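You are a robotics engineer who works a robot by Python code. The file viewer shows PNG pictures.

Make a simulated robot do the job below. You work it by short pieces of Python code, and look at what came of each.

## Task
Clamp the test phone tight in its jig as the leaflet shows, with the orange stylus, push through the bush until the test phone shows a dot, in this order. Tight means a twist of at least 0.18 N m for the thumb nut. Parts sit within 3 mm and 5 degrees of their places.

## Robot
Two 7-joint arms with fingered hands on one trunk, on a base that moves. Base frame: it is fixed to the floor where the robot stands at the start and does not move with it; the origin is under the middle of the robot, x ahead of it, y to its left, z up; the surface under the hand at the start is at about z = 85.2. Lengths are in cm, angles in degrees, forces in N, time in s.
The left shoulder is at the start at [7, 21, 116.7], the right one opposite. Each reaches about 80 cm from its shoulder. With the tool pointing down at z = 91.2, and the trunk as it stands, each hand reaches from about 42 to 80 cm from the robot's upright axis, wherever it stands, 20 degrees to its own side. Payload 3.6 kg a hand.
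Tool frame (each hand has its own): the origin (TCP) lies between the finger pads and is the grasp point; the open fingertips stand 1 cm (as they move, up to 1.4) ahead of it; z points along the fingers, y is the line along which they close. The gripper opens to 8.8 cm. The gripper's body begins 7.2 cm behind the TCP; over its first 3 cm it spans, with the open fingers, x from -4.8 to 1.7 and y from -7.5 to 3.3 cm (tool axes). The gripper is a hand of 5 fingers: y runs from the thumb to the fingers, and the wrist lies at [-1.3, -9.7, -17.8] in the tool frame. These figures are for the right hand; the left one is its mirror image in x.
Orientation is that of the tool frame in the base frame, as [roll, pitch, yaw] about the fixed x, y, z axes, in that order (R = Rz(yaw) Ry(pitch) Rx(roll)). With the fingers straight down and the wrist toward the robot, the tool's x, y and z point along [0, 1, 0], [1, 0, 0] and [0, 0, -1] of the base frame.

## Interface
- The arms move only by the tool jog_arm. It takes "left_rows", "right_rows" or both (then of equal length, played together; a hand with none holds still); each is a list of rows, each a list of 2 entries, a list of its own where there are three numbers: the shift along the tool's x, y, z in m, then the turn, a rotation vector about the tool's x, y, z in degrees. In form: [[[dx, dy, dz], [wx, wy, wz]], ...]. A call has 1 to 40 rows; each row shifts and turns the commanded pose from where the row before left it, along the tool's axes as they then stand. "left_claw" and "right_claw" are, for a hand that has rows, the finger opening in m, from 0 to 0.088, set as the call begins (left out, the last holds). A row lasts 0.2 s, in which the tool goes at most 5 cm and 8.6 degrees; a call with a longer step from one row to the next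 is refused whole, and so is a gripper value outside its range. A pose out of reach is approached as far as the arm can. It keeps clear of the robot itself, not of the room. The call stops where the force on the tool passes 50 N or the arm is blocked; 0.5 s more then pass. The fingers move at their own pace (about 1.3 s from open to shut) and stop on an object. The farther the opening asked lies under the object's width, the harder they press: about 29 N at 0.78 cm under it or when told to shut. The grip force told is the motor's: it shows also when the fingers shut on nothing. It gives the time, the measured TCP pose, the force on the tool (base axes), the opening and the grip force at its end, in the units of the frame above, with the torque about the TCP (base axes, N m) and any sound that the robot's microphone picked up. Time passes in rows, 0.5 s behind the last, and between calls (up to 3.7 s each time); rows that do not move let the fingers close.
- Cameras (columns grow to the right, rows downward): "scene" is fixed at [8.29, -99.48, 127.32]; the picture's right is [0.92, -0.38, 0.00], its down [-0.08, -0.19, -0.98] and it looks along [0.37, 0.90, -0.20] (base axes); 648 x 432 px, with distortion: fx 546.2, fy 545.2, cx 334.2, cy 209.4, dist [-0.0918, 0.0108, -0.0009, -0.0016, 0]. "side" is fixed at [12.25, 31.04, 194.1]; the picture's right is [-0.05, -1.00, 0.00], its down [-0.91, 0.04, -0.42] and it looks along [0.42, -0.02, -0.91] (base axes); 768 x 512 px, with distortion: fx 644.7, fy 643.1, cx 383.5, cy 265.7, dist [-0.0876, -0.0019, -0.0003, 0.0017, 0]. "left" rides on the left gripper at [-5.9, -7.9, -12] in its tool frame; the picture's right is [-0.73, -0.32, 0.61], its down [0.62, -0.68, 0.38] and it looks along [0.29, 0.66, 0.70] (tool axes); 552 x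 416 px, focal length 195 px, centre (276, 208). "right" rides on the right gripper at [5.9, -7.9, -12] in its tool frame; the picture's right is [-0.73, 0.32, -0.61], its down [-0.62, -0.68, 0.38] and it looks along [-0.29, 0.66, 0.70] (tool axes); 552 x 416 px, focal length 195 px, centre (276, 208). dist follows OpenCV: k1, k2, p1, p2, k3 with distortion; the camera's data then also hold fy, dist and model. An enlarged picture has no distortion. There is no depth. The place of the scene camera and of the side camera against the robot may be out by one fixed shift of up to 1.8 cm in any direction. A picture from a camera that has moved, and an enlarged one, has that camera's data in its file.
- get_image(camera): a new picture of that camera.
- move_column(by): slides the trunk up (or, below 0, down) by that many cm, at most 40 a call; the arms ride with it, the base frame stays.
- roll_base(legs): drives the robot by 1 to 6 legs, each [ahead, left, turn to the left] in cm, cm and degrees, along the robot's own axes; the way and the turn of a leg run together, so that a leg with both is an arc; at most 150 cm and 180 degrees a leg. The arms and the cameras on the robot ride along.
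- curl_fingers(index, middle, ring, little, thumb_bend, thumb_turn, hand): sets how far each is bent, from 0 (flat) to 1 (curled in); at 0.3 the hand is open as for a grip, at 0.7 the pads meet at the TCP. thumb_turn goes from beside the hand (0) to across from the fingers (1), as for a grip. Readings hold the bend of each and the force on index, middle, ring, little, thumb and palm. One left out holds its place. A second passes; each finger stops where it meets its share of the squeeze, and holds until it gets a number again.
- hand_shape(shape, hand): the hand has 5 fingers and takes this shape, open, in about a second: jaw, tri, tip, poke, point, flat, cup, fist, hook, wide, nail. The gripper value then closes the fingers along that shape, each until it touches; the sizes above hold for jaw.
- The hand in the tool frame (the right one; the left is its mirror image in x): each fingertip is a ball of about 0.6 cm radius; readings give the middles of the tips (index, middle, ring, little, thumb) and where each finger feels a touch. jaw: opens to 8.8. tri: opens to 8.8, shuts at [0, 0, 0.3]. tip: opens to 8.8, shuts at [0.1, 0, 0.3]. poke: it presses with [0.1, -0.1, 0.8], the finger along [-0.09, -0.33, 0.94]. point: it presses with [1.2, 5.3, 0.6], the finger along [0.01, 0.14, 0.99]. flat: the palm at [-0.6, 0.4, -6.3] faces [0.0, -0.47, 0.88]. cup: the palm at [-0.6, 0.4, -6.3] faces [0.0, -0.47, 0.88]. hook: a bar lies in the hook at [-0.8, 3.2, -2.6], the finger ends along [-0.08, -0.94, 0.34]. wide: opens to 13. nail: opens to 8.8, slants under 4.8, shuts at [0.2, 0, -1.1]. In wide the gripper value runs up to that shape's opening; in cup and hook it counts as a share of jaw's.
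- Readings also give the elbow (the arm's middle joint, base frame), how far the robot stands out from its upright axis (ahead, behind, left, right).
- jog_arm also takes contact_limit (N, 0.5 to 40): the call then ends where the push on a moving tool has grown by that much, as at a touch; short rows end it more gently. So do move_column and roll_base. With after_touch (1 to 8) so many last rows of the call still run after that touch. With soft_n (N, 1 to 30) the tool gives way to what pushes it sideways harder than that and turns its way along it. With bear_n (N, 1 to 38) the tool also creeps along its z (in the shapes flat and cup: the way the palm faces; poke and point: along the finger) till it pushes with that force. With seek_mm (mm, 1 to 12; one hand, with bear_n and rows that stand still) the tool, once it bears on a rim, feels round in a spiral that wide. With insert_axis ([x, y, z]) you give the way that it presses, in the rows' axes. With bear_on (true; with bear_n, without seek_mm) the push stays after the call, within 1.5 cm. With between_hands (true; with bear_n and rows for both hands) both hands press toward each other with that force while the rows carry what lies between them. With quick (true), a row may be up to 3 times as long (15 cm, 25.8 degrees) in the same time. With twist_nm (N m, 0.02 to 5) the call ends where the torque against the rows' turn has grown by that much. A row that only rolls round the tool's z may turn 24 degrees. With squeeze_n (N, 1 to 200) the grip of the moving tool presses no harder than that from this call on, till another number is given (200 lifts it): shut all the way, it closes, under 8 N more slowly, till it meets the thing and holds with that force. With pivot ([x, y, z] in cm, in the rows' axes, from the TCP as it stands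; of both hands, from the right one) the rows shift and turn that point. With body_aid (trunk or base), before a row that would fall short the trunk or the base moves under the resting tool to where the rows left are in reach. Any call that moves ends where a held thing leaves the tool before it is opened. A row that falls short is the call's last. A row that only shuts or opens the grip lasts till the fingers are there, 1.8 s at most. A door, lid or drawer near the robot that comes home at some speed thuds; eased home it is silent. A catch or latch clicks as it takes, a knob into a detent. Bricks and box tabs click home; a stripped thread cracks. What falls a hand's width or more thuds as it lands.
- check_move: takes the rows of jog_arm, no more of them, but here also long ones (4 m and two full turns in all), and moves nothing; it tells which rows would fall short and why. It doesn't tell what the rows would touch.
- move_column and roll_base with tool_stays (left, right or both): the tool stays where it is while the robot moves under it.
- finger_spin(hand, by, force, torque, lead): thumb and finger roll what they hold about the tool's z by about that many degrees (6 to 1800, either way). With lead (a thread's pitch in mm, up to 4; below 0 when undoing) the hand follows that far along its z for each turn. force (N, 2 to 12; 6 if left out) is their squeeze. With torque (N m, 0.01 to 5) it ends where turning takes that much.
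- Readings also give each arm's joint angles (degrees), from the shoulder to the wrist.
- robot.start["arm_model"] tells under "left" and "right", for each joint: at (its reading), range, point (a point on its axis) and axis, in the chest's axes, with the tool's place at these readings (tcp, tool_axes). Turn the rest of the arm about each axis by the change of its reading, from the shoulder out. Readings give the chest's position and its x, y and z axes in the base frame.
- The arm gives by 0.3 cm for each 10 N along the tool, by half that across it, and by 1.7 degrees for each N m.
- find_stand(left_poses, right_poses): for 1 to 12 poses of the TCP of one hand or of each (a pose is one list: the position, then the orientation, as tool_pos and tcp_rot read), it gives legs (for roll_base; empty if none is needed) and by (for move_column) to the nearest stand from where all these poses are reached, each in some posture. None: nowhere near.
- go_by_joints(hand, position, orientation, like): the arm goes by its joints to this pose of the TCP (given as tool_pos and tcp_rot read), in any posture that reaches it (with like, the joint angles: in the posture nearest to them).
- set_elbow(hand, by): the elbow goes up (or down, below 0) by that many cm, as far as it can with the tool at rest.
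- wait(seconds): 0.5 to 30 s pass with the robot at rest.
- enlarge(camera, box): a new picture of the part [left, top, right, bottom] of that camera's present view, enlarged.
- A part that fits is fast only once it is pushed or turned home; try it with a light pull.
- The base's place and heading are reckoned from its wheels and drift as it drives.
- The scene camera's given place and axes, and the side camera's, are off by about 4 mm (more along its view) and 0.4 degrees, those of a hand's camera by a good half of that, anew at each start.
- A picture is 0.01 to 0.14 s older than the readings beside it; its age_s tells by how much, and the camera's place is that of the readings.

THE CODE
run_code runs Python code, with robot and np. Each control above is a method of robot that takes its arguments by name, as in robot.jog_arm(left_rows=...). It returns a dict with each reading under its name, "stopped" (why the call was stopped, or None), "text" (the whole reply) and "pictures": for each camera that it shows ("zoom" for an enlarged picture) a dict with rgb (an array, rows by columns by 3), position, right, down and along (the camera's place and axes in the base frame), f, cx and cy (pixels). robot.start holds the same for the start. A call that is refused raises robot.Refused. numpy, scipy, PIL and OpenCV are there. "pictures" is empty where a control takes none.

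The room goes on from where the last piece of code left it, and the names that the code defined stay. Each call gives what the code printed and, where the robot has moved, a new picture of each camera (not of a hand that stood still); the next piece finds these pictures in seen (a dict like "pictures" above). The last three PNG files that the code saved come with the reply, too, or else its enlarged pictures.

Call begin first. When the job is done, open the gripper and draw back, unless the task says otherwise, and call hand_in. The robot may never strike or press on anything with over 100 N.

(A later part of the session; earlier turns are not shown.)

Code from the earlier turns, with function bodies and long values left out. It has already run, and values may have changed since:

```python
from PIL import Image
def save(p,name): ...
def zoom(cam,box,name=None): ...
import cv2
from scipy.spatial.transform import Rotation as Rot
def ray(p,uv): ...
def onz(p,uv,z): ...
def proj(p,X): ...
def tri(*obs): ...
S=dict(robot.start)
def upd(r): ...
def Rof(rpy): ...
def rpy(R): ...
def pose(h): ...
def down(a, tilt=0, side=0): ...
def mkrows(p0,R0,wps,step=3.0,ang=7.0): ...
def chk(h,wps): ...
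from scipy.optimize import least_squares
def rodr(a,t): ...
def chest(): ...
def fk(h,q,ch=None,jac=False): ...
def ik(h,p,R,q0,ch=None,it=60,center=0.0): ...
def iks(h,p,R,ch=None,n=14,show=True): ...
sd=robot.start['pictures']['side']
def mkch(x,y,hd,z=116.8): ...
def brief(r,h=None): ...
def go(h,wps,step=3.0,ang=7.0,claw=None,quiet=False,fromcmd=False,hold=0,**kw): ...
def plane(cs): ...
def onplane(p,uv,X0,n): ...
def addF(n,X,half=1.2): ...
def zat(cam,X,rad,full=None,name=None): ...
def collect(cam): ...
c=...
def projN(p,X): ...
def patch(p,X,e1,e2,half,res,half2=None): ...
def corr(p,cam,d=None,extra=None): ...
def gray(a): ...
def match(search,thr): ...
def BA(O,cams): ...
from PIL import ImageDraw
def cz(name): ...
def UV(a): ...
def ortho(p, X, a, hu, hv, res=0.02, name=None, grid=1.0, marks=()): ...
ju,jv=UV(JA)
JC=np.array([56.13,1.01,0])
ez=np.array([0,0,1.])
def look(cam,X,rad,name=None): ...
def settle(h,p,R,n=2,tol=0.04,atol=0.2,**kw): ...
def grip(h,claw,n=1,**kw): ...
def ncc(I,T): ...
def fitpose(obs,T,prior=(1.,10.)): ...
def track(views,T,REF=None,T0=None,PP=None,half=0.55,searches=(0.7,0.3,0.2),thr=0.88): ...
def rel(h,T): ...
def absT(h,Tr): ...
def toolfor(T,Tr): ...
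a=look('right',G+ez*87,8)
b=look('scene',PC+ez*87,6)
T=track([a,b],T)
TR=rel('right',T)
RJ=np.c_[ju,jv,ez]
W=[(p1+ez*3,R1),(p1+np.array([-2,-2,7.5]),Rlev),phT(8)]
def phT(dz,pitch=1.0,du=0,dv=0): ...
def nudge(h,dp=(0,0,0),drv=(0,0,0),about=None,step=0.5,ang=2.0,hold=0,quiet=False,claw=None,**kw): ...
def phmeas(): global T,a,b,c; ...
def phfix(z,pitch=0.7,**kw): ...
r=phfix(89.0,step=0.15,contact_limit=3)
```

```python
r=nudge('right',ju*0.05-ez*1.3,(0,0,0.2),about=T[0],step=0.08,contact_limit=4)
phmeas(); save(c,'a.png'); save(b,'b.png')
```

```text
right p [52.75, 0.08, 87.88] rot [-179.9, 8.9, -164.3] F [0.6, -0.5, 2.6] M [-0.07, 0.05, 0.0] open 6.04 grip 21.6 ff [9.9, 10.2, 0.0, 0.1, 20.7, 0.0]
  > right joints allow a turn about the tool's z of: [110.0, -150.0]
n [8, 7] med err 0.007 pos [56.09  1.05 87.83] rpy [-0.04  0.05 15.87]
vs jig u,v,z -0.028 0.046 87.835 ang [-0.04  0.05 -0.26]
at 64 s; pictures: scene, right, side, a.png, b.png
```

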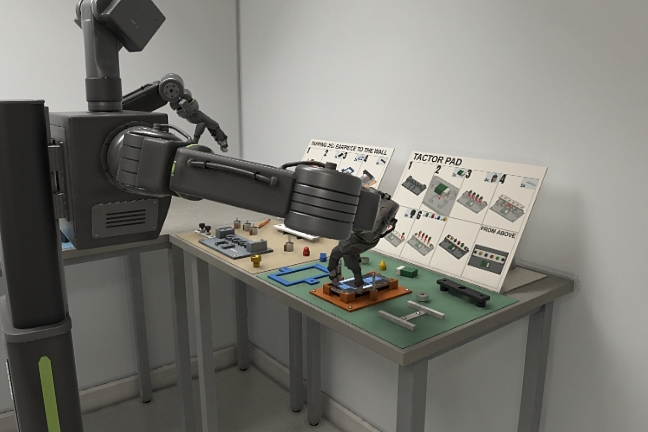

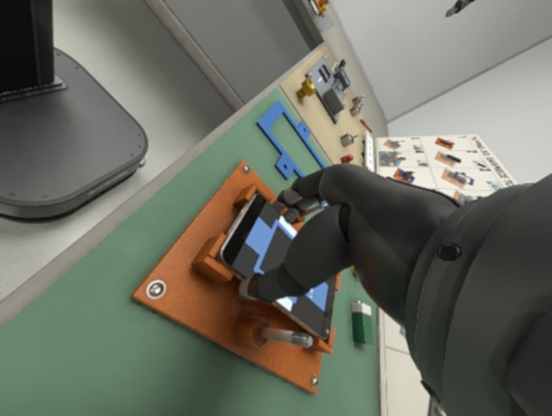

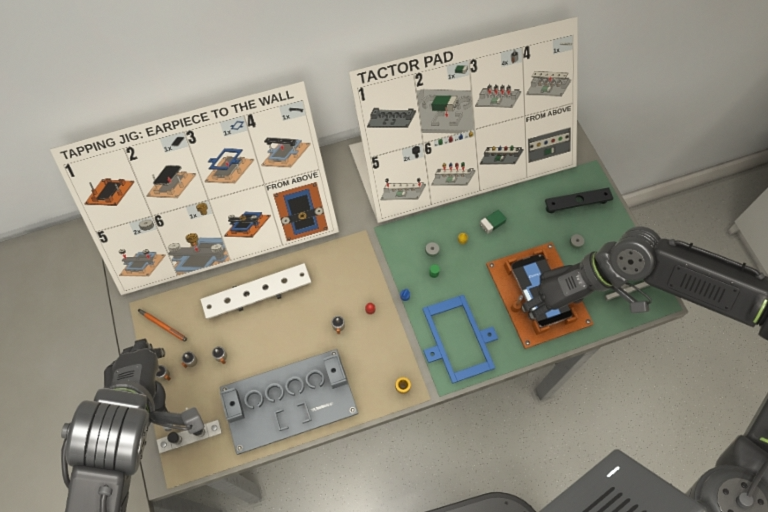

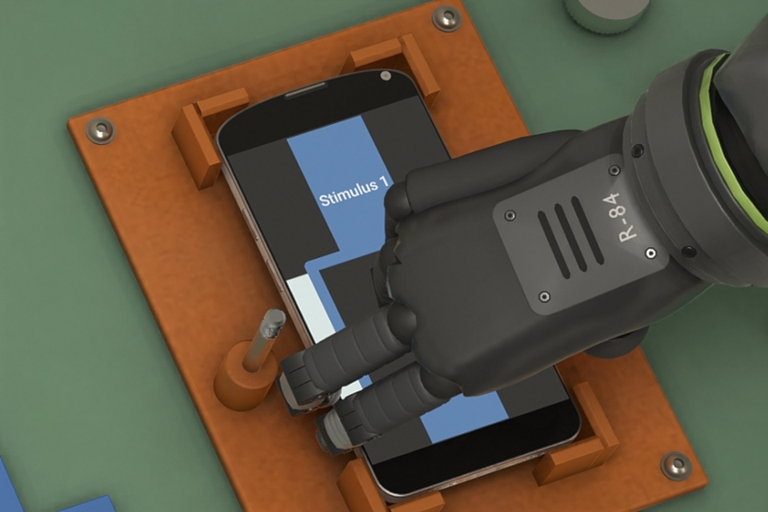

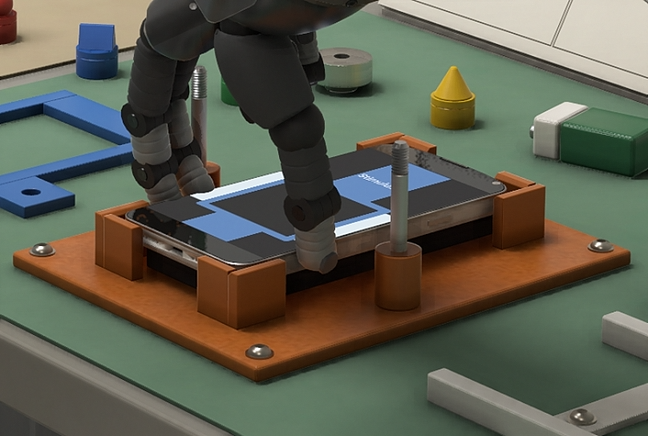

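```python
r=grip('right',7.5,n=5)
r=nudge('right',ez*2.5,step=0.4,contact_limit=5)
if not r['stopped']: r=nudge('right',ez*7,step=1.5)
b=look('scene',JC+ez*87.8,7,'b'); c=look('side',JC+ez*87.8,7,'a')
T=track([b,c],T,thr=0.85); print((T[0]-JC)@RJ)
```

```text
right p [52.74, 0.14, 87.66] rot [-179.9, 8.9, -164.3] F [1.1, -0.2, 0.5] M [-0.03, 0.0, 0.02] open 7.38 grip 0.1 ff [0.0, 0.0, 0.1, 0.1, 0.1, 0.0]
  > right joints allow a turn about the tool's z of: [110.0, -150.0]
[[0.78, 4.26, 0.33], [-0.72, 4.29, 0.24], [-2.09, -0.63, -4.61], [-3.0, -0.76, -5.22], [0.03, -4.36, 0.22]]
right p [52.83, 0.17, 90.31] rot [-179.9, 8.9, -164.3] F [-0.9, 0.5, 0.4] M [-0.03, 0.01, -0.02] open 7.38 grip 0.0 ff [0.0, 0.1, 0.1, 0.0, 0.0, 0.1]
  > right joints allow a turn about the tool's z of: [110.0, -140.0]
right p [52.63, 0.01, 97.38] rot [-179.9, 8.9, -164.3] F [0.2, -0.3, 0.3] M [0.04, -0.01, -0.01] open 7.38 grip 0.0 ff [0.1, 0.0, 0.1, 0.1, 0.0, 0.1]
  > right joints allow a turn about the tool's z of: [100.0, -90.0]
n [11, 11] med err 0.003 pos [56.1   1.03 87.84] rpy [-0.05  0.03 15.89]
[-0.02  0.03 87.84]
at 69 s; pictures: scene, right, side, b.png, a.png
```

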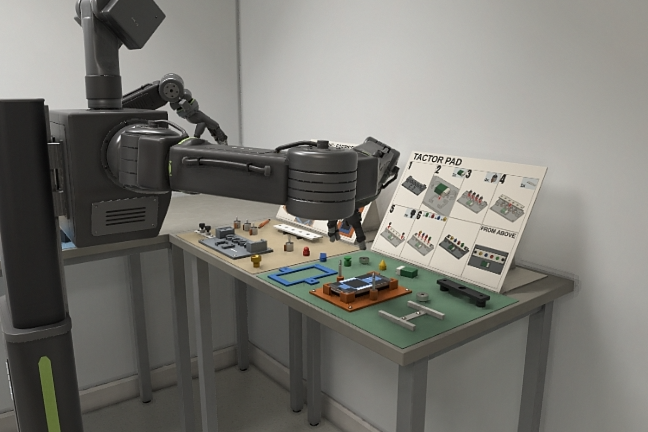

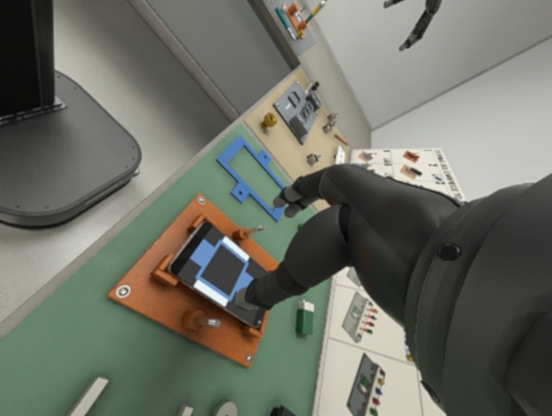

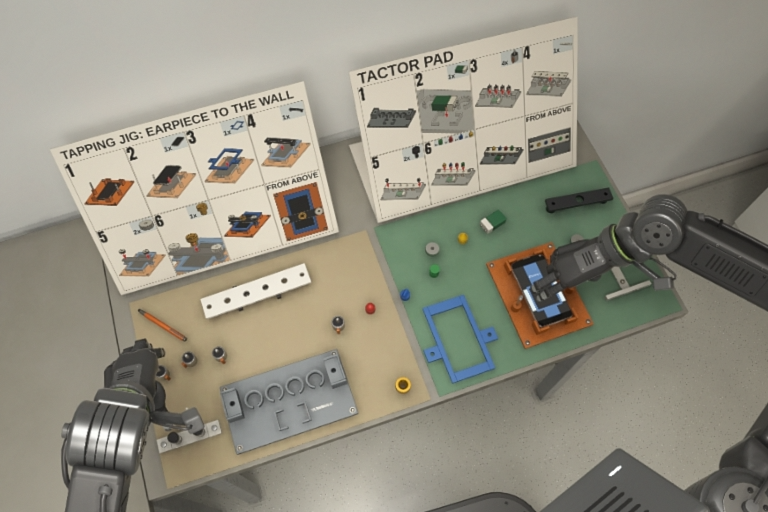

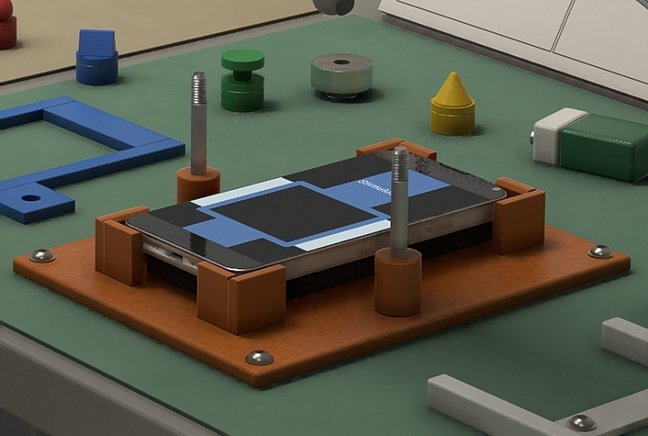

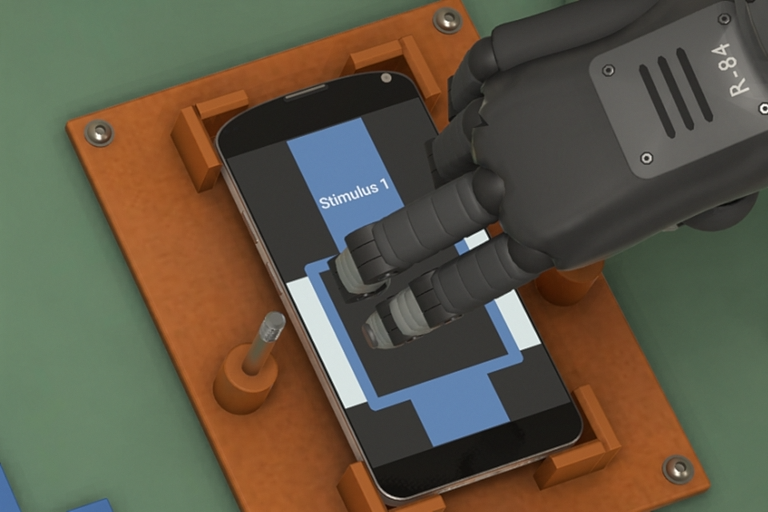

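```python
FA=16.06; fu,fv=UV(FA); FH=np.array([47.28,16.185,0])
G=FH+fu*2.8; RG=down(FA+90)
chk('right',[(G+ez*97,RG),(G+ez*86,RG)])
r=go('right',[(G+ez*97,RG),(G+ez*88,RG)],step=2,claw=8.8); print(r['right_fingertips'])
a=look('right',G+ez*86,7,'a'); b=look('scene',G+ez*86.5,6,'b'); c=look('side',G+ez*86,8,'c')
```

```text
every row is in reach
right fingertips at the last pose, as now bent (base frame): [[48.1, 21.0, 85.6], [49.6, 21.5, 85.6], [52.3, 17.1, 90.5], [53.2, 17.3, 91.1], [51.3, 12.9, 85.7]]
right p [50.26, 17.27, 87.93] rot [-179.8, -0.2, -163.7] F [0.4, 0.2, -0.4] M [0.0, -0.01, 0.03] open 8.53 grip 0.0 ff [0.0, 0.1, 0.1, 0.0, 0.0, 0.0]
  > right joints allow a turn about the tool's z of: [200.0, -80.0]
[[0.79, 5.15, 0.23], [-0.71, 4.97, 0.24], [-2.09, -0.63, -4.61], [-3.0, -0.76, -5.22], [0.06, -4.96, 0.13]]
at 73 s; pictures: scene, right, side, a.png, b.png, c.png
```

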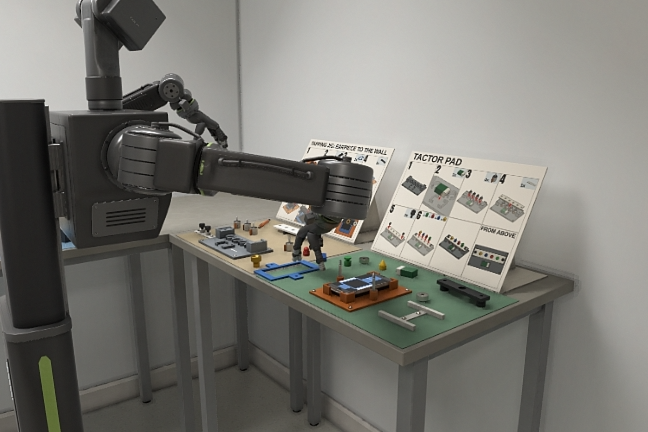

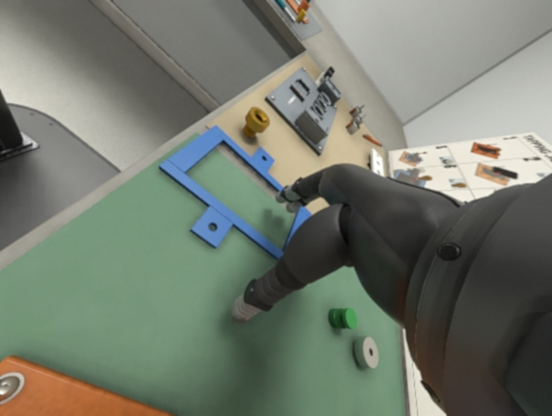

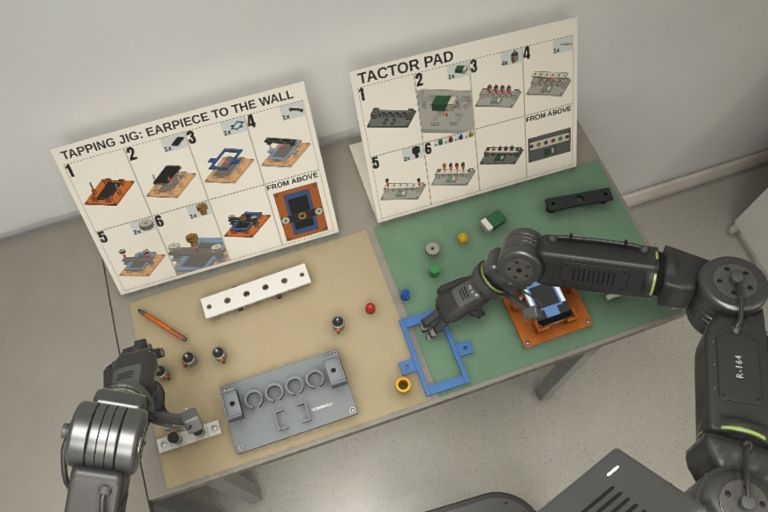

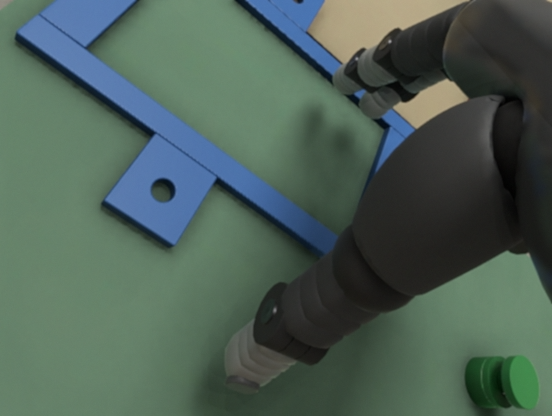

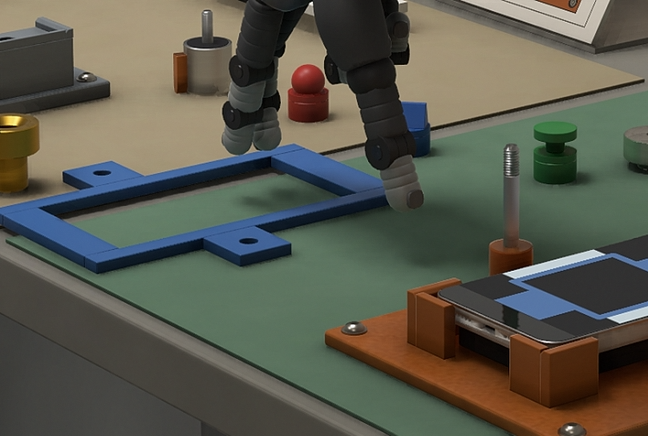

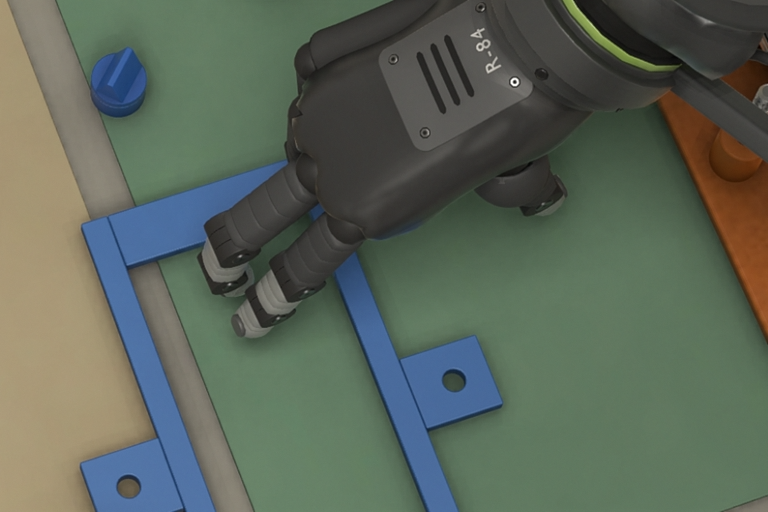

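```python
print(r['text'])
r=go('right',[(G+ez*97,RG),(np.array([52,-14,103.]),down(80))],step=2.5)
now=robot.get_image(camera='side')['pictures']['side']
d=np.abs(now['rgb'].astype(int)-sd['rgb'].astype(int)).max(2)
Image.fromarray(np.clip(d*3,0,255).astype(np.uint8)).save('a.png')
b=look('scene',[45,21,86],7,'b'); c=look('side',[46,21,86],10,'c')
```

```text
time: 72.5
left_tool_pos: [35.04, 59.88, 111.07]
left_tcp_rot: [-179.9, 0.1, 102.7]
left_contact_force: [-0.4, -0.2, 0.1]
left_moment: [0.01, 0.0, 0.02]
left_opening: 8.75
left_gripper_force: 0.1
left_shape: jaw
left_bend: [0.3, 0.3, 0.3, 0.3, 0.3, 0.97]
left_finger forces: [0.1, 0.1, 0.0, 0.1, 0.0, 0.1]
left_fingertips: [[-0.49, 4.85, 0.15], [0.89, 5.0, 0.25], [2.26, 5.0, 0.02], [3.6, 4.81, -1.64], [0.02, -5.03, 0.13]]
left_joint angles: [-51.0, 85.6, 77.9, 119.8, 84.8, -81.2, 25.7]
left_elbow: [-0.98, 62.85, 116.43]
right_tool_pos: [50.26, 17.27, 87.93]
right_tcp_rot: [-179.8, -0.2, -163.7]
right_contact_force: [0.4, 0.2, -0.4]
right_moment: [0.0, -0.01, 0.03]
right_opening: 8.53
right_gripper_force: 0.0
right_shape: tri
right_bend: [0.3, 0.3, 0.95, 0.96, 0.26, 0.97]
right_finger forces: [0.0, 0.1, 0.1, 0.0, 0.0, 0.0]
right_fingertips: [[0.79, 5.15, 0.23], [-0.71, 4.97, 0.24], [-2.09, -0.63, -4.61], [-3.0, -0.76, -5.22], [0.06, -4.96, 0.13]]
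right_joint angles: [79.8, 37.0, -95.3, 96.4, 105.6, -50.2, -44.0]
right_elbow: [43.07, -18.47, 111.68]
right joints allow a turn about the tool's z of: [200.0, -80.0]
trunk travel left (down, up): [-70.1, 23.9]
robot x, y, heading: [3.23, 10.69, 13.0]
stands out: [54.9, 26.7, 58.2, 43.8]
chest position: [3.19, 10.88, 116.45]
chest axes: [[0.9752, 0.2213, -0.0024], [-0.2213, 0.9752, -0.001], [0.0021, 0.0015, 1.0]]
right p [51.68, -14.47, 102.83] rot [179.8, -0.2, 169.9] F [-0.9, -0.5, 0.0] M [-0.01, -0.02, 0.0] open 8.53 grip 0.0 ff [0.0, 0.0, 0.0, 0.1, 0.1, 0.0]
  > right joints allow a turn about the tool's z of: [80.0, -10.0]
at 77 s; pictures: scene, right, side, a.png, b.png, c.png
```

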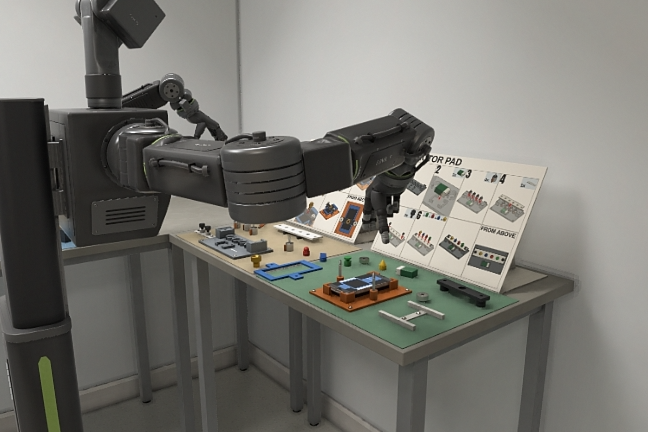

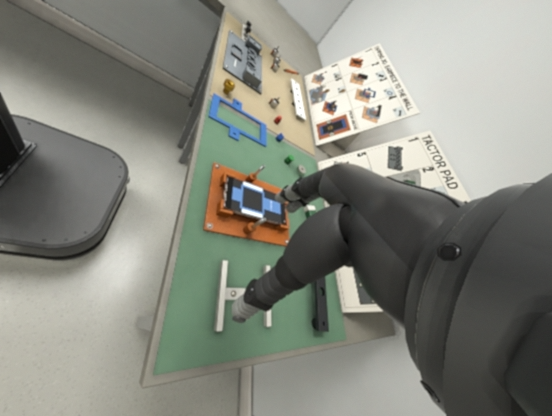

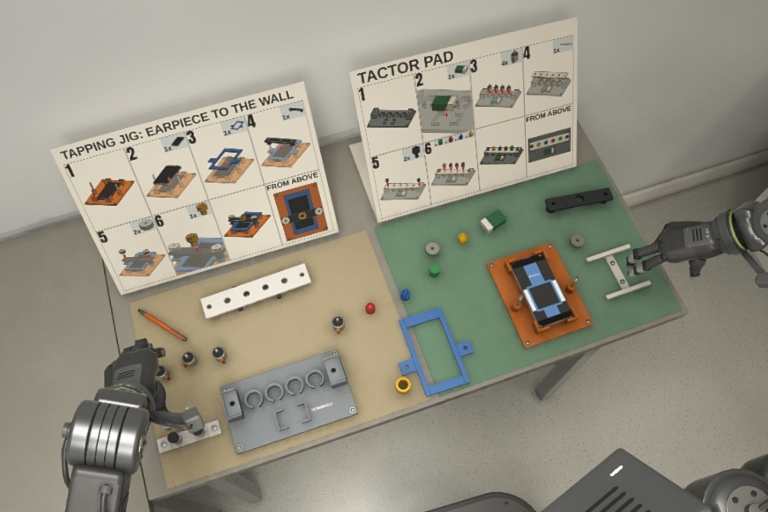

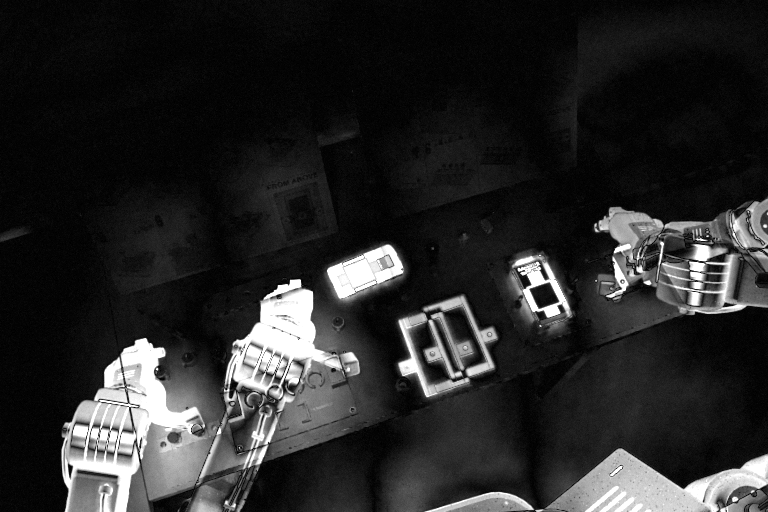

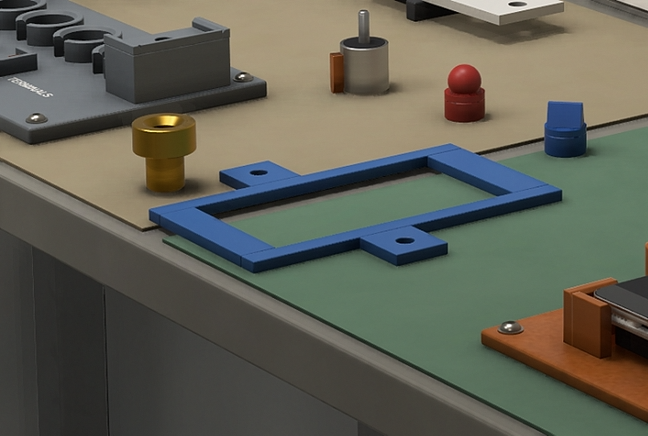

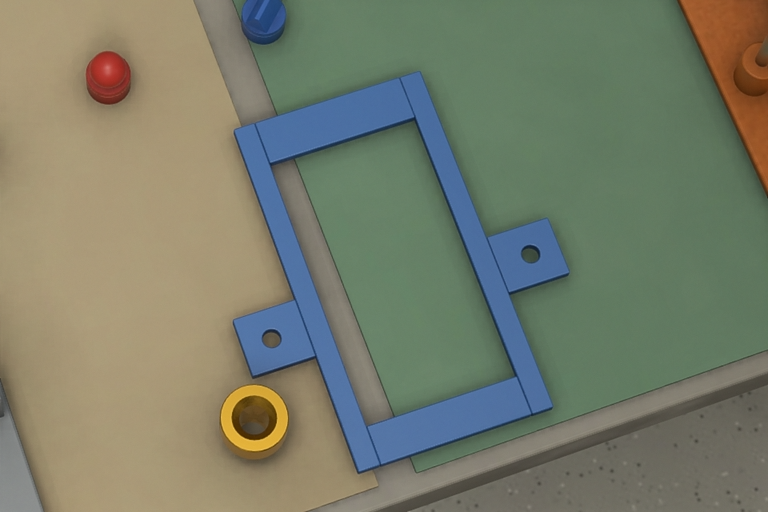

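```python
from scipy.ndimage import map_coordinates, gaussian_filter1d
def seg(p,q,n):
    p=np.array(p,float);q=np.array(q,float);t=(q-p)/np.linalg.norm(q-p)
    return [(p+(q-p)*s,t) for s in (np.arange(n)+0.5)/n]
def circ(c,r,n=16): return [(np.array(c,float)+r*np.array([np.cos(t),np.sin(t),0]),np.array([-np.sin(t),np.cos(t),0])) for t in np.arange(n)*2*np.pi/n]
def poly(P,d=0.5,closed=True):
    o=[]
    for i in range(len(P)-(0 if closed else 1)):
        p,q=np.array(P[i],float),np.array(P[(i+1)%len(P)],float); o+=seg(p,q,max(1,int(np.linalg.norm(q-p)/d)))
    return o
w=3.985
FRM=poly([(8.57,w,0),(1.2,w,0),(1.2,6.58,0),(-1.2,6.58,0),(-1.2,w,0),(-5.96,w,0),(-5.96,-w,0),(-1.2,-w,0),(-1.2,-6.58,0),(1.2,-6.58,0),(1.2,-w,0),(8.57,-w,0)])+poly([(6.78,3.08,0),(-4.4,3.08,0),(-4.4,-3.08,0),(6.78,-3.08,0)])+circ((0,5.385,0),0.37)+circ((0,-5.385,0),0.37)
def edgefit(views,T,M,rs=(8,5,3),prior=(1.,10.),gmin=4,quiet=False):
    P=np.array([m[0] for m in M]);D=np.array([m[1] for m in M])
    ims=[None if p is None else cv2.GaussianBlur(np.asarray(p['rgb']).astype(np.float32),(0,0),0.8) for p in views]
    for rr in rs:
        obs=[]
        for p,I in zip(views,ims):
            if p is None: continue
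            X=T[0]+P@T[1].T; uv=projN(p,X); t=projN(p,X+0.01*D@T[1].T)-uv; t/=np.linalg.norm(t,axis=1)[:,None]+1e-12; n=np.c_[-t[:,1],t[:,0]]
            s=np.arange(-rr-1,rr+1.01,0.5); Q=uv[:,None]+s[None,:,None]*n[:,None]
            V=sum(np.stack([map_coordinates(I[...,k],[Q[...,1]+o*t[:,None,1],Q[...,0]+o*t[:,None,0]],order=1,mode='nearest') for k in range(3)],-1) for o in(-1,0,1))/3
            g=np.linalg.norm(V[:,2:]-V[:,:-2],axis=2); ss=s[1:-1]
            ok=[];tg=[]
            H,W=I.shape[:2]
            for i in range(len(P)):
                if not(3<uv[i,0]<W-3 and 3<uv[i,1]<H-3): continue
                gi=g[i]; pk=[j for j in range(1,len(gi)-1) if gi[j]>=gi[j-1] and gi[j]>gi[j+1] and gi[j]>max(gmin,0.3*gi.max())]
                if not pk: continue
                j=min(pk,key=lambda j:abs(ss[j])); dj=0.5*(gi[j-1]-gi[j+1])/(gi[j-1]-2*gi[j]+gi[j+1])
                ok.append(i);tg.append(uv[i]+n[i]*(ss[j]+0.5*dj))
            obs.append((p,np.array(ok,int),np.array(tg).reshape(-1,2),n[ok]))
        T1=T
        def mk(x): return T1[0]+x[:3],Rot.from_rotvec(x[3:],degrees=True).as_matrix()@T1[1]
        def res(x):
            t,R=mk(x)
            return np.concatenate([((projN(p,t+P[ok]@R.T)-tg)*n).sum(1)/max(0.7,rr/4) for p,ok,tg,n in obs]+[x[:3]/prior[0],x[3:]/np.array(prior[1])])
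        s=least_squares(res,np.zeros(6),loss='cauchy'); T=mk(s.x)
    if not quiet: print('edges',[len(o[1]) for o in obs],'med px',np.median(np.abs(s.fun[:-6])).round(2),'pos',T[0],'rpy',rpy(T[1]))
    return T
def overlay(p,T,M,name,extra=()):
    im=Image.fromarray(np.asarray(p['rgb']).astype(np.uint8)); d=ImageDraw.Draw(im)
    if M:
        for u,v in projN(p,T[0]+np.array([m[0] for m in M])@T[1].T): d.ellipse([u-.8,v-.8,u+.8,v+.8],fill=(255,255,0))
    for X in extra:
        u,v=projN(p,X); d.line([u-4,v,u+4,v],fill=(255,0,0)); d.line([u,v-4,u,v+4],fill=(255,0,0))
    im.save(name+'.png')
hL=tri((c,(271,338)),(b,(259,173)));hR=tri((c,(530,254)),(b,(404,240)));print(hL,hR)
d=hL[0]-hR[0]; FA=np.degrees(np.arctan2(d[1],d[0]))-90
def Rz(a): return Rot.from_euler('z',a,degrees=True).as_matrix()
TF=edgefit([c,b],((hL[0]+hR[0])/2,Rz(FA)),FRM,rs=(4,3))
overlay(c,TF,FRM,'a');overlay(b,TF,FRM,'b')
```

```text
(array([43.74, 25.92, 85.78]), array([0.02, 0.02])) (array([46.55, 15.54, 85.83]), array([0.01, 0.01]))
edges [204, 204] med px 0.31 pos [45.14 20.72 85.82] rpy [ 0.02  0.01 15.37]
at 77 s; pictures: a.png, b.png
```

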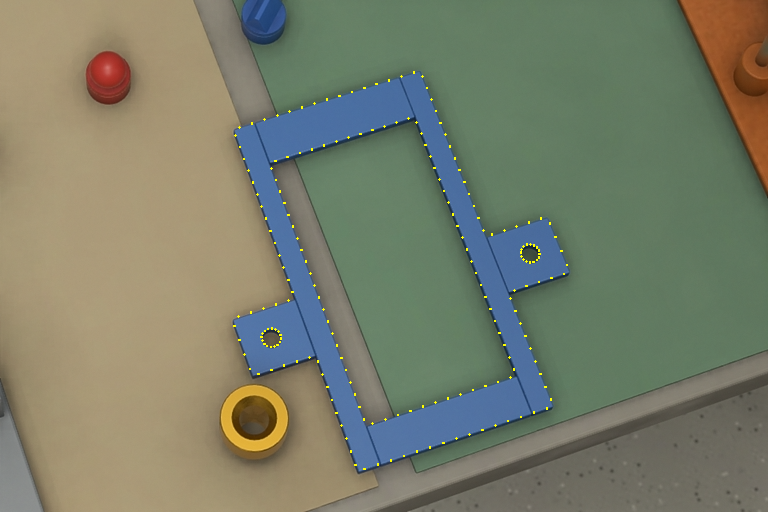

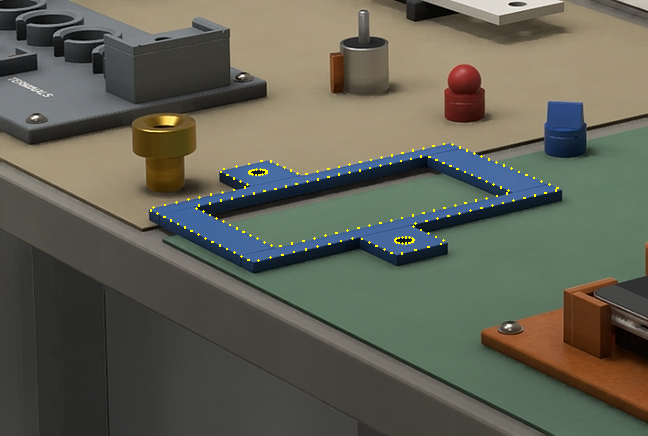

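```python
FA=rpy(TF[1])[2]; fu,fv=UV(FA); FH=TF[0]*[1,1,0]
G=FH+fu*2.75; RG=down(FA+90)
r=go('right',[(G+ez*99,RG),(G+ez*93,RG)],step=2.5,quiet=True)
r=go('right',[(G+ez*87.3,RG)],step=1,contact_limit=4)
a=look('right',G+ez*86,7,'a'); b=look('scene',G+ez*86.5,6,'b'); c=look('side',G+ez*86,9,'c')
edgefit([c,b],TF,FRM,rs=(4,3)); print((pose('right')[0]-G)@TF[1])
```

```text
right p [47.77, 21.1, 87.12] rot [179.9, 0.0, -164.2] F [0.2, -0.1, 1.1] M [0.0, -0.01, -0.02] open 8.53 grip 0.1 ff [0.1, 0.0, 0.0, 0.1, 0.0, 0.1]
  > right joints allow a turn about the tool's z of: [190.0, -80.0]
edges [157, 194] med px 0.38 pos [45.14 20.72 85.82] rpy [ 0.01  0.   15.35]
[-0.13 -0.3  87.12]
at 84 s; pictures: scene, right, side, a.png, b.png, c.png
```

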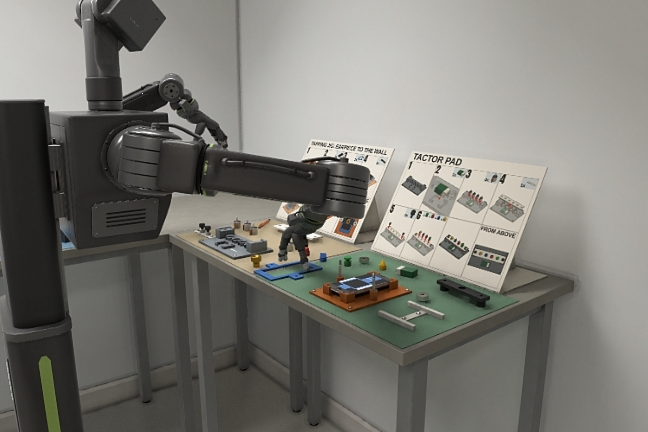

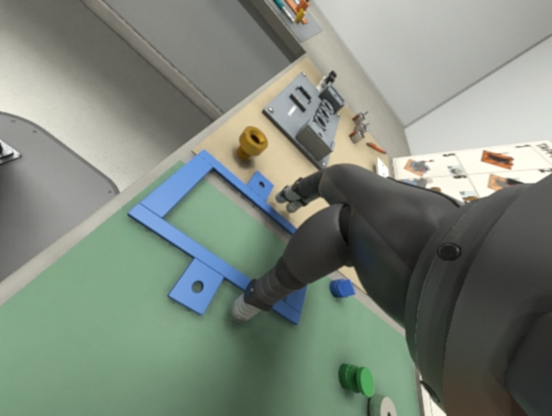

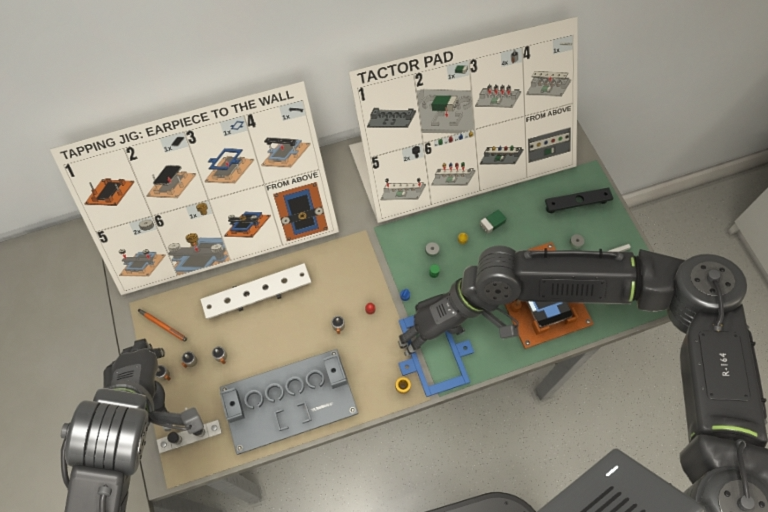

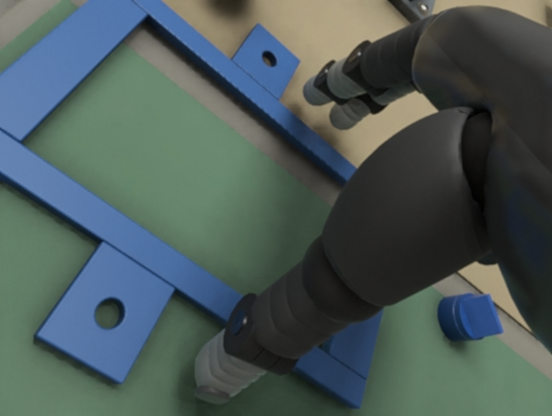

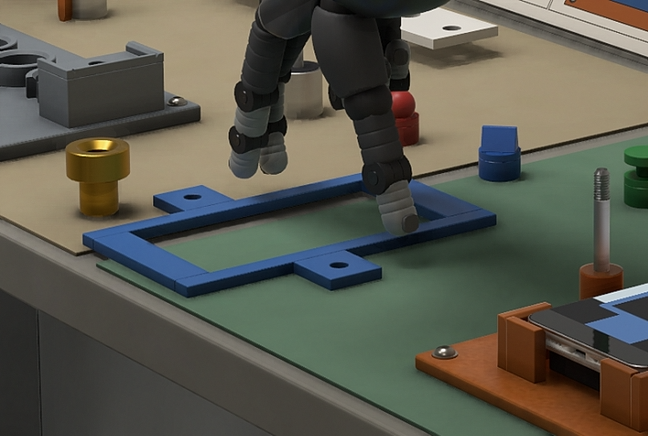

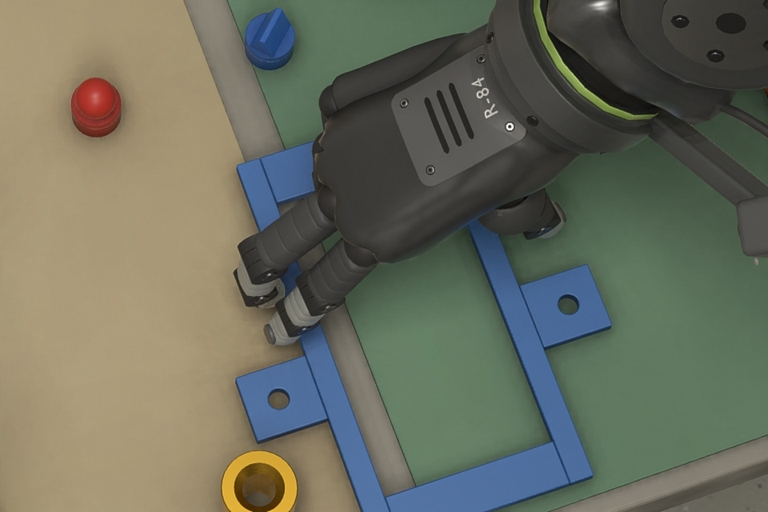

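```python
Th=edgefit([a],TF,FRM,rs=(10,6,3)); overlay(a,Th,FRM,'a')
p0,R0=pose('right'); off=Th[1].T@(p0-Th[0]); print('tcp in frame coords',off, rpy(Th[1].T@R0))
r=nudge('right',fu*(2.75-off[0])+fv*(-0.03-off[1]),quiet=True)
r=nudge('right',-ez*1.3,step=0.1,contact_limit=2.5); print(r['right_fingertips'])
a=look('right',G+ez*86,7,'b'); b=look('scene',G+ez*86.5,6,'c')
Th=edgefit([a],TF,FRM,rs=(10,6,3));p0,R0=pose('right'); off=Th[1].T@(p0-Th[0]); print('tcp in frame coords',off, rpy(Th[1].T@R0))
```

```text
edges [153] med px 0.52 pos [45.05 20.72 85.74] rpy [ 0.06  0.01 15.29]
tcp in frame coords [ 2.72 -0.34  1.38] [ 179.96    0.   -179.49]
STOPPED: stopped in row 13 (right hand): the force on the tool changed by as much as was asked; the commanded pose now lies on the row's line, as far along as the tool got
right p [47.65, 21.38, 86.16] rot [179.8, 0.0, -164.2] F [-0.3, -0.3, 1.1] M [0.04, 0.02, 0.02] open 8.56 grip 0.0 ff [0.0, 1.1, 0.0, 0.0, 0.0, 0.0]
  > right joints allow a turn about the tool's z of: [190.0, -80.0]
  > stopped in row 13 (right hand): the force on the tool changed by as much as was asked; the commanded pose now lies on the row's line, as far along as the tool got
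[[0.77, 4.91, 0.19], [-0.66, 5.09, 0.46], [-2.09, -0.63, -4.61], [-3.0, -0.76, -5.22], [0.06, -4.96, 0.13]]
edges [153] med px 0.52 pos [45.   20.78 85.82] rpy [ 0.08 -0.1  15.34]
tcp in frame coords [ 2.72 -0.12  0.34] [ 179.88   -0.1  -179.54]
at 88 s; pictures: scene, right, side, a.png, b.png, c.png
```

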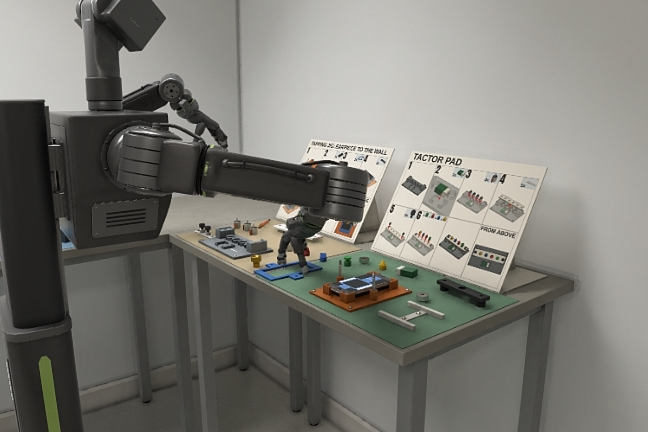

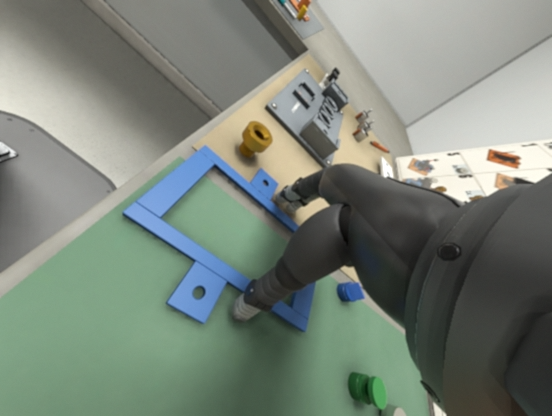

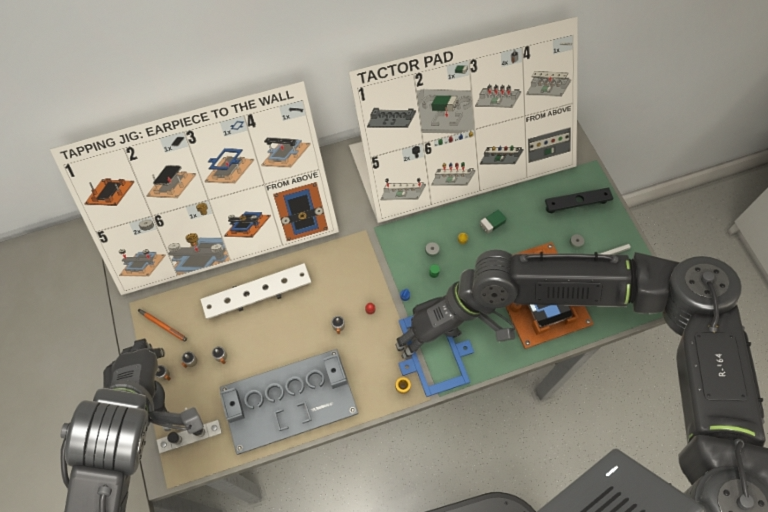

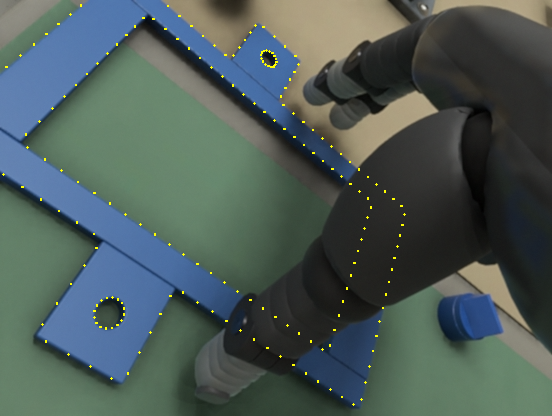

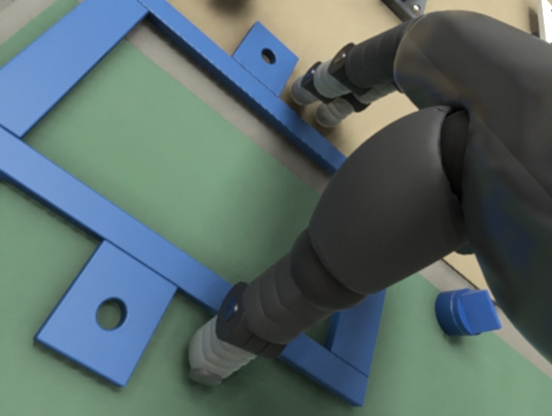

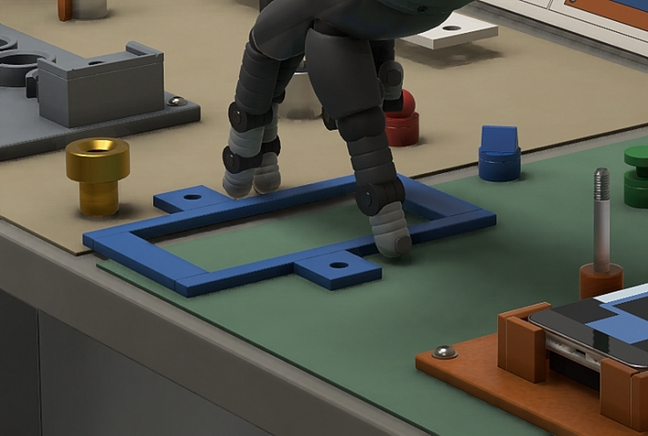

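```python
r=grip('right',8.8,n=3,bear_n=3)
r=grip('right',0,n=8,squeeze_n=9,bear_n=3)
r=nudge('right',ez*1.2,step=0.2); print(r['right_fingertips'])
a=look('right',G+ez*86.5,7,'a'); b=look('scene',G+ez*86.5,6,'b'); c=look('side',G+ez*86,9)
```

```text
right p [47.72, 21.55, 86.01] rot [179.8, 0.0, -164.3] F [-0.3, -0.3, 3.7] M [0.16, 0.0, 0.02] open 8.59 grip 0.0 ff [0.0, 3.5, 0.1, 0.1, 0.1, 0.0]
  > right joints allow a turn about the tool's z of: [190.0, -80.0]
[[0.77, 4.91, 0.19], [-0.71, 5.03, 0.23], [-2.09, -0.63, -4.61], [-3.0, -0.76, -5.22], [0.06, -4.96, 0.13]]
right p [47.74, 21.5, 86.06] rot [180.0, -0.2, -164.4] F [0.8, 1.2, 3.4] M [0.07, 0.02, 0.0] open 7.17 grip 4.8 ff [2.8, 4.5, 0.1, 0.1, 4.8, 0.0]
  > right joints allow a turn about the tool's z of: [190.0, -80.0]
[[0.71, 4.37, 0.35], [-0.77, 4.28, 0.28], [-2.1, -0.54, -5.15], [-2.98, -0.69, -5.58], [-0.05, -4.37, 0.17]]
STOPPED: stopped in row 7 (right hand): the held thing left the tool; the commanded pose is now the measured one
right p [47.77, 21.46, 86.97] rot [-179.9, -0.2, -164.3] F [-0.2, 0.2, 0.2] M [0.0, 0.0, 0.0] open 4.22 grip 0.1 ff [0.0, 0.0, 0.0, 0.0, 0.0, 0.0]
  > right joints allow a turn about the tool's z of: [190.0, -80.0]
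  > stopped in row 7 (right hand): the held thing left the tool; the commanded pose is now the measured one
[[0.65, 2.92, 0.29], [-0.63, 2.67, 0.27], [-2.16, -0.63, -4.71], [-3.12, -0.74, -5.22], [0.05, -2.56, 0.25]]
at 94 s; pictures: scene, right, side, a.png, b.png
```

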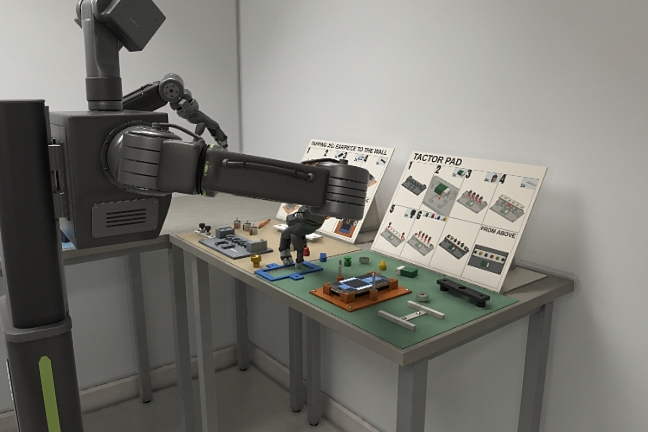

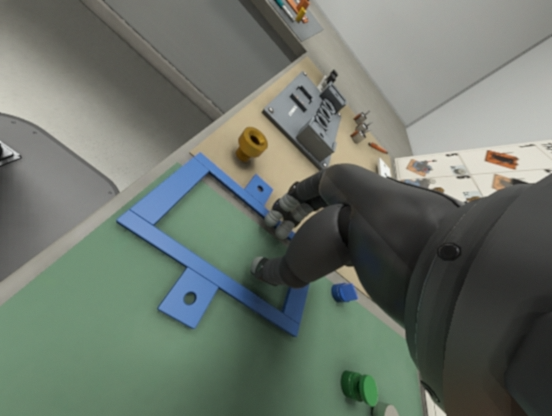

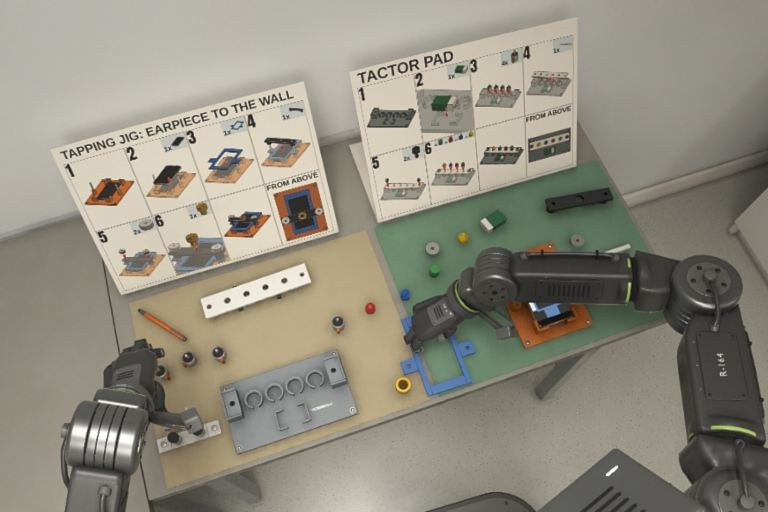

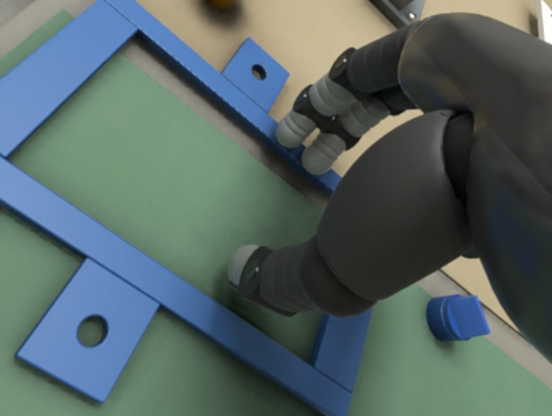

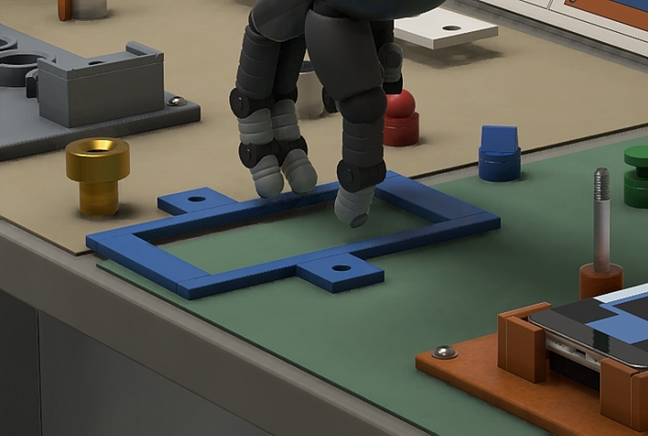

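```python
r=nudge('right',ez*6,step=1.5,quiet=True)
r=upd(robot.hand_shape(shape='nail',hand='right')); print(r['right_fingertips'],r['right_opening'])
b=look('scene',TF[0]+fu*1,7); c=look('side',TF[0]+fu*1,9)
TF=edgefit([c,b],TF,FRM,rs=(8,5,3))
FA=rpy(TF[1])[2]; fu,fv=UV(FA); FH=TF[0]*[1,1,0]
G=FH+fu*7.675; RG=down(FA)
chk('right',[(G+ez*92,RG),(G+ez*85.6,RG),(G+ez*94,RG),(JC+ju*6.4+ez*94,RG),(JC+ju*6.4+ez*88,RG)])
r=go('right',(G+ez*91,RG),step=1.5,claw=2.8); print(r['right_fingertips'],r['right_joint angles'])
a=look('right',G+ez*88,7,'a'); b=look('scene',G+ez*90,6,'b')
```

```text
[[0.09, 4.68, 0.35], [-0.7, -0.37, -3.73], [-2.09, -0.63, -4.8], [-3.13, -0.66, -5.45], [0.06, -4.75, 0.15]] 8.11
edges [175, 204] med px 0.37 pos [45.17 20.42 85.8 ] rpy [ 0.01  0.   14.79]
every row is in reach
right fingertips at the last pose, as now bent (base frame): [[66.8, 4.0, 87.8], [61.8, 1.9, 91.8], [62.0, 0.5, 92.7], [62.1, -0.5, 93.4], [57.2, 1.4, 87.9]]
right p [52.37, 22.3, 90.86] rot [-180.0, 0.2, 104.8] F [-0.1, -0.2, 0.1] M [0.02, -0.02, -0.02] open 2.78 grip 0.0 ff [0.1, 0.0, 0.0, 0.1, 0.0, 0.0]
  > right joints allow a turn about the tool's z of: [90.0, -140.0]
[[0.13, 1.99, -1.04], [-0.81, -0.29, -3.88], [-2.1, -0.6, -4.57], [-3.13, -0.66, -5.12], [0.11, -1.91, -1.07]] [89.6, 21.3, -103.4, 108.0, 47.3, -77.1, 94.2]
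at 100 s; pictures: scene, right, side, a.png, b.png
```

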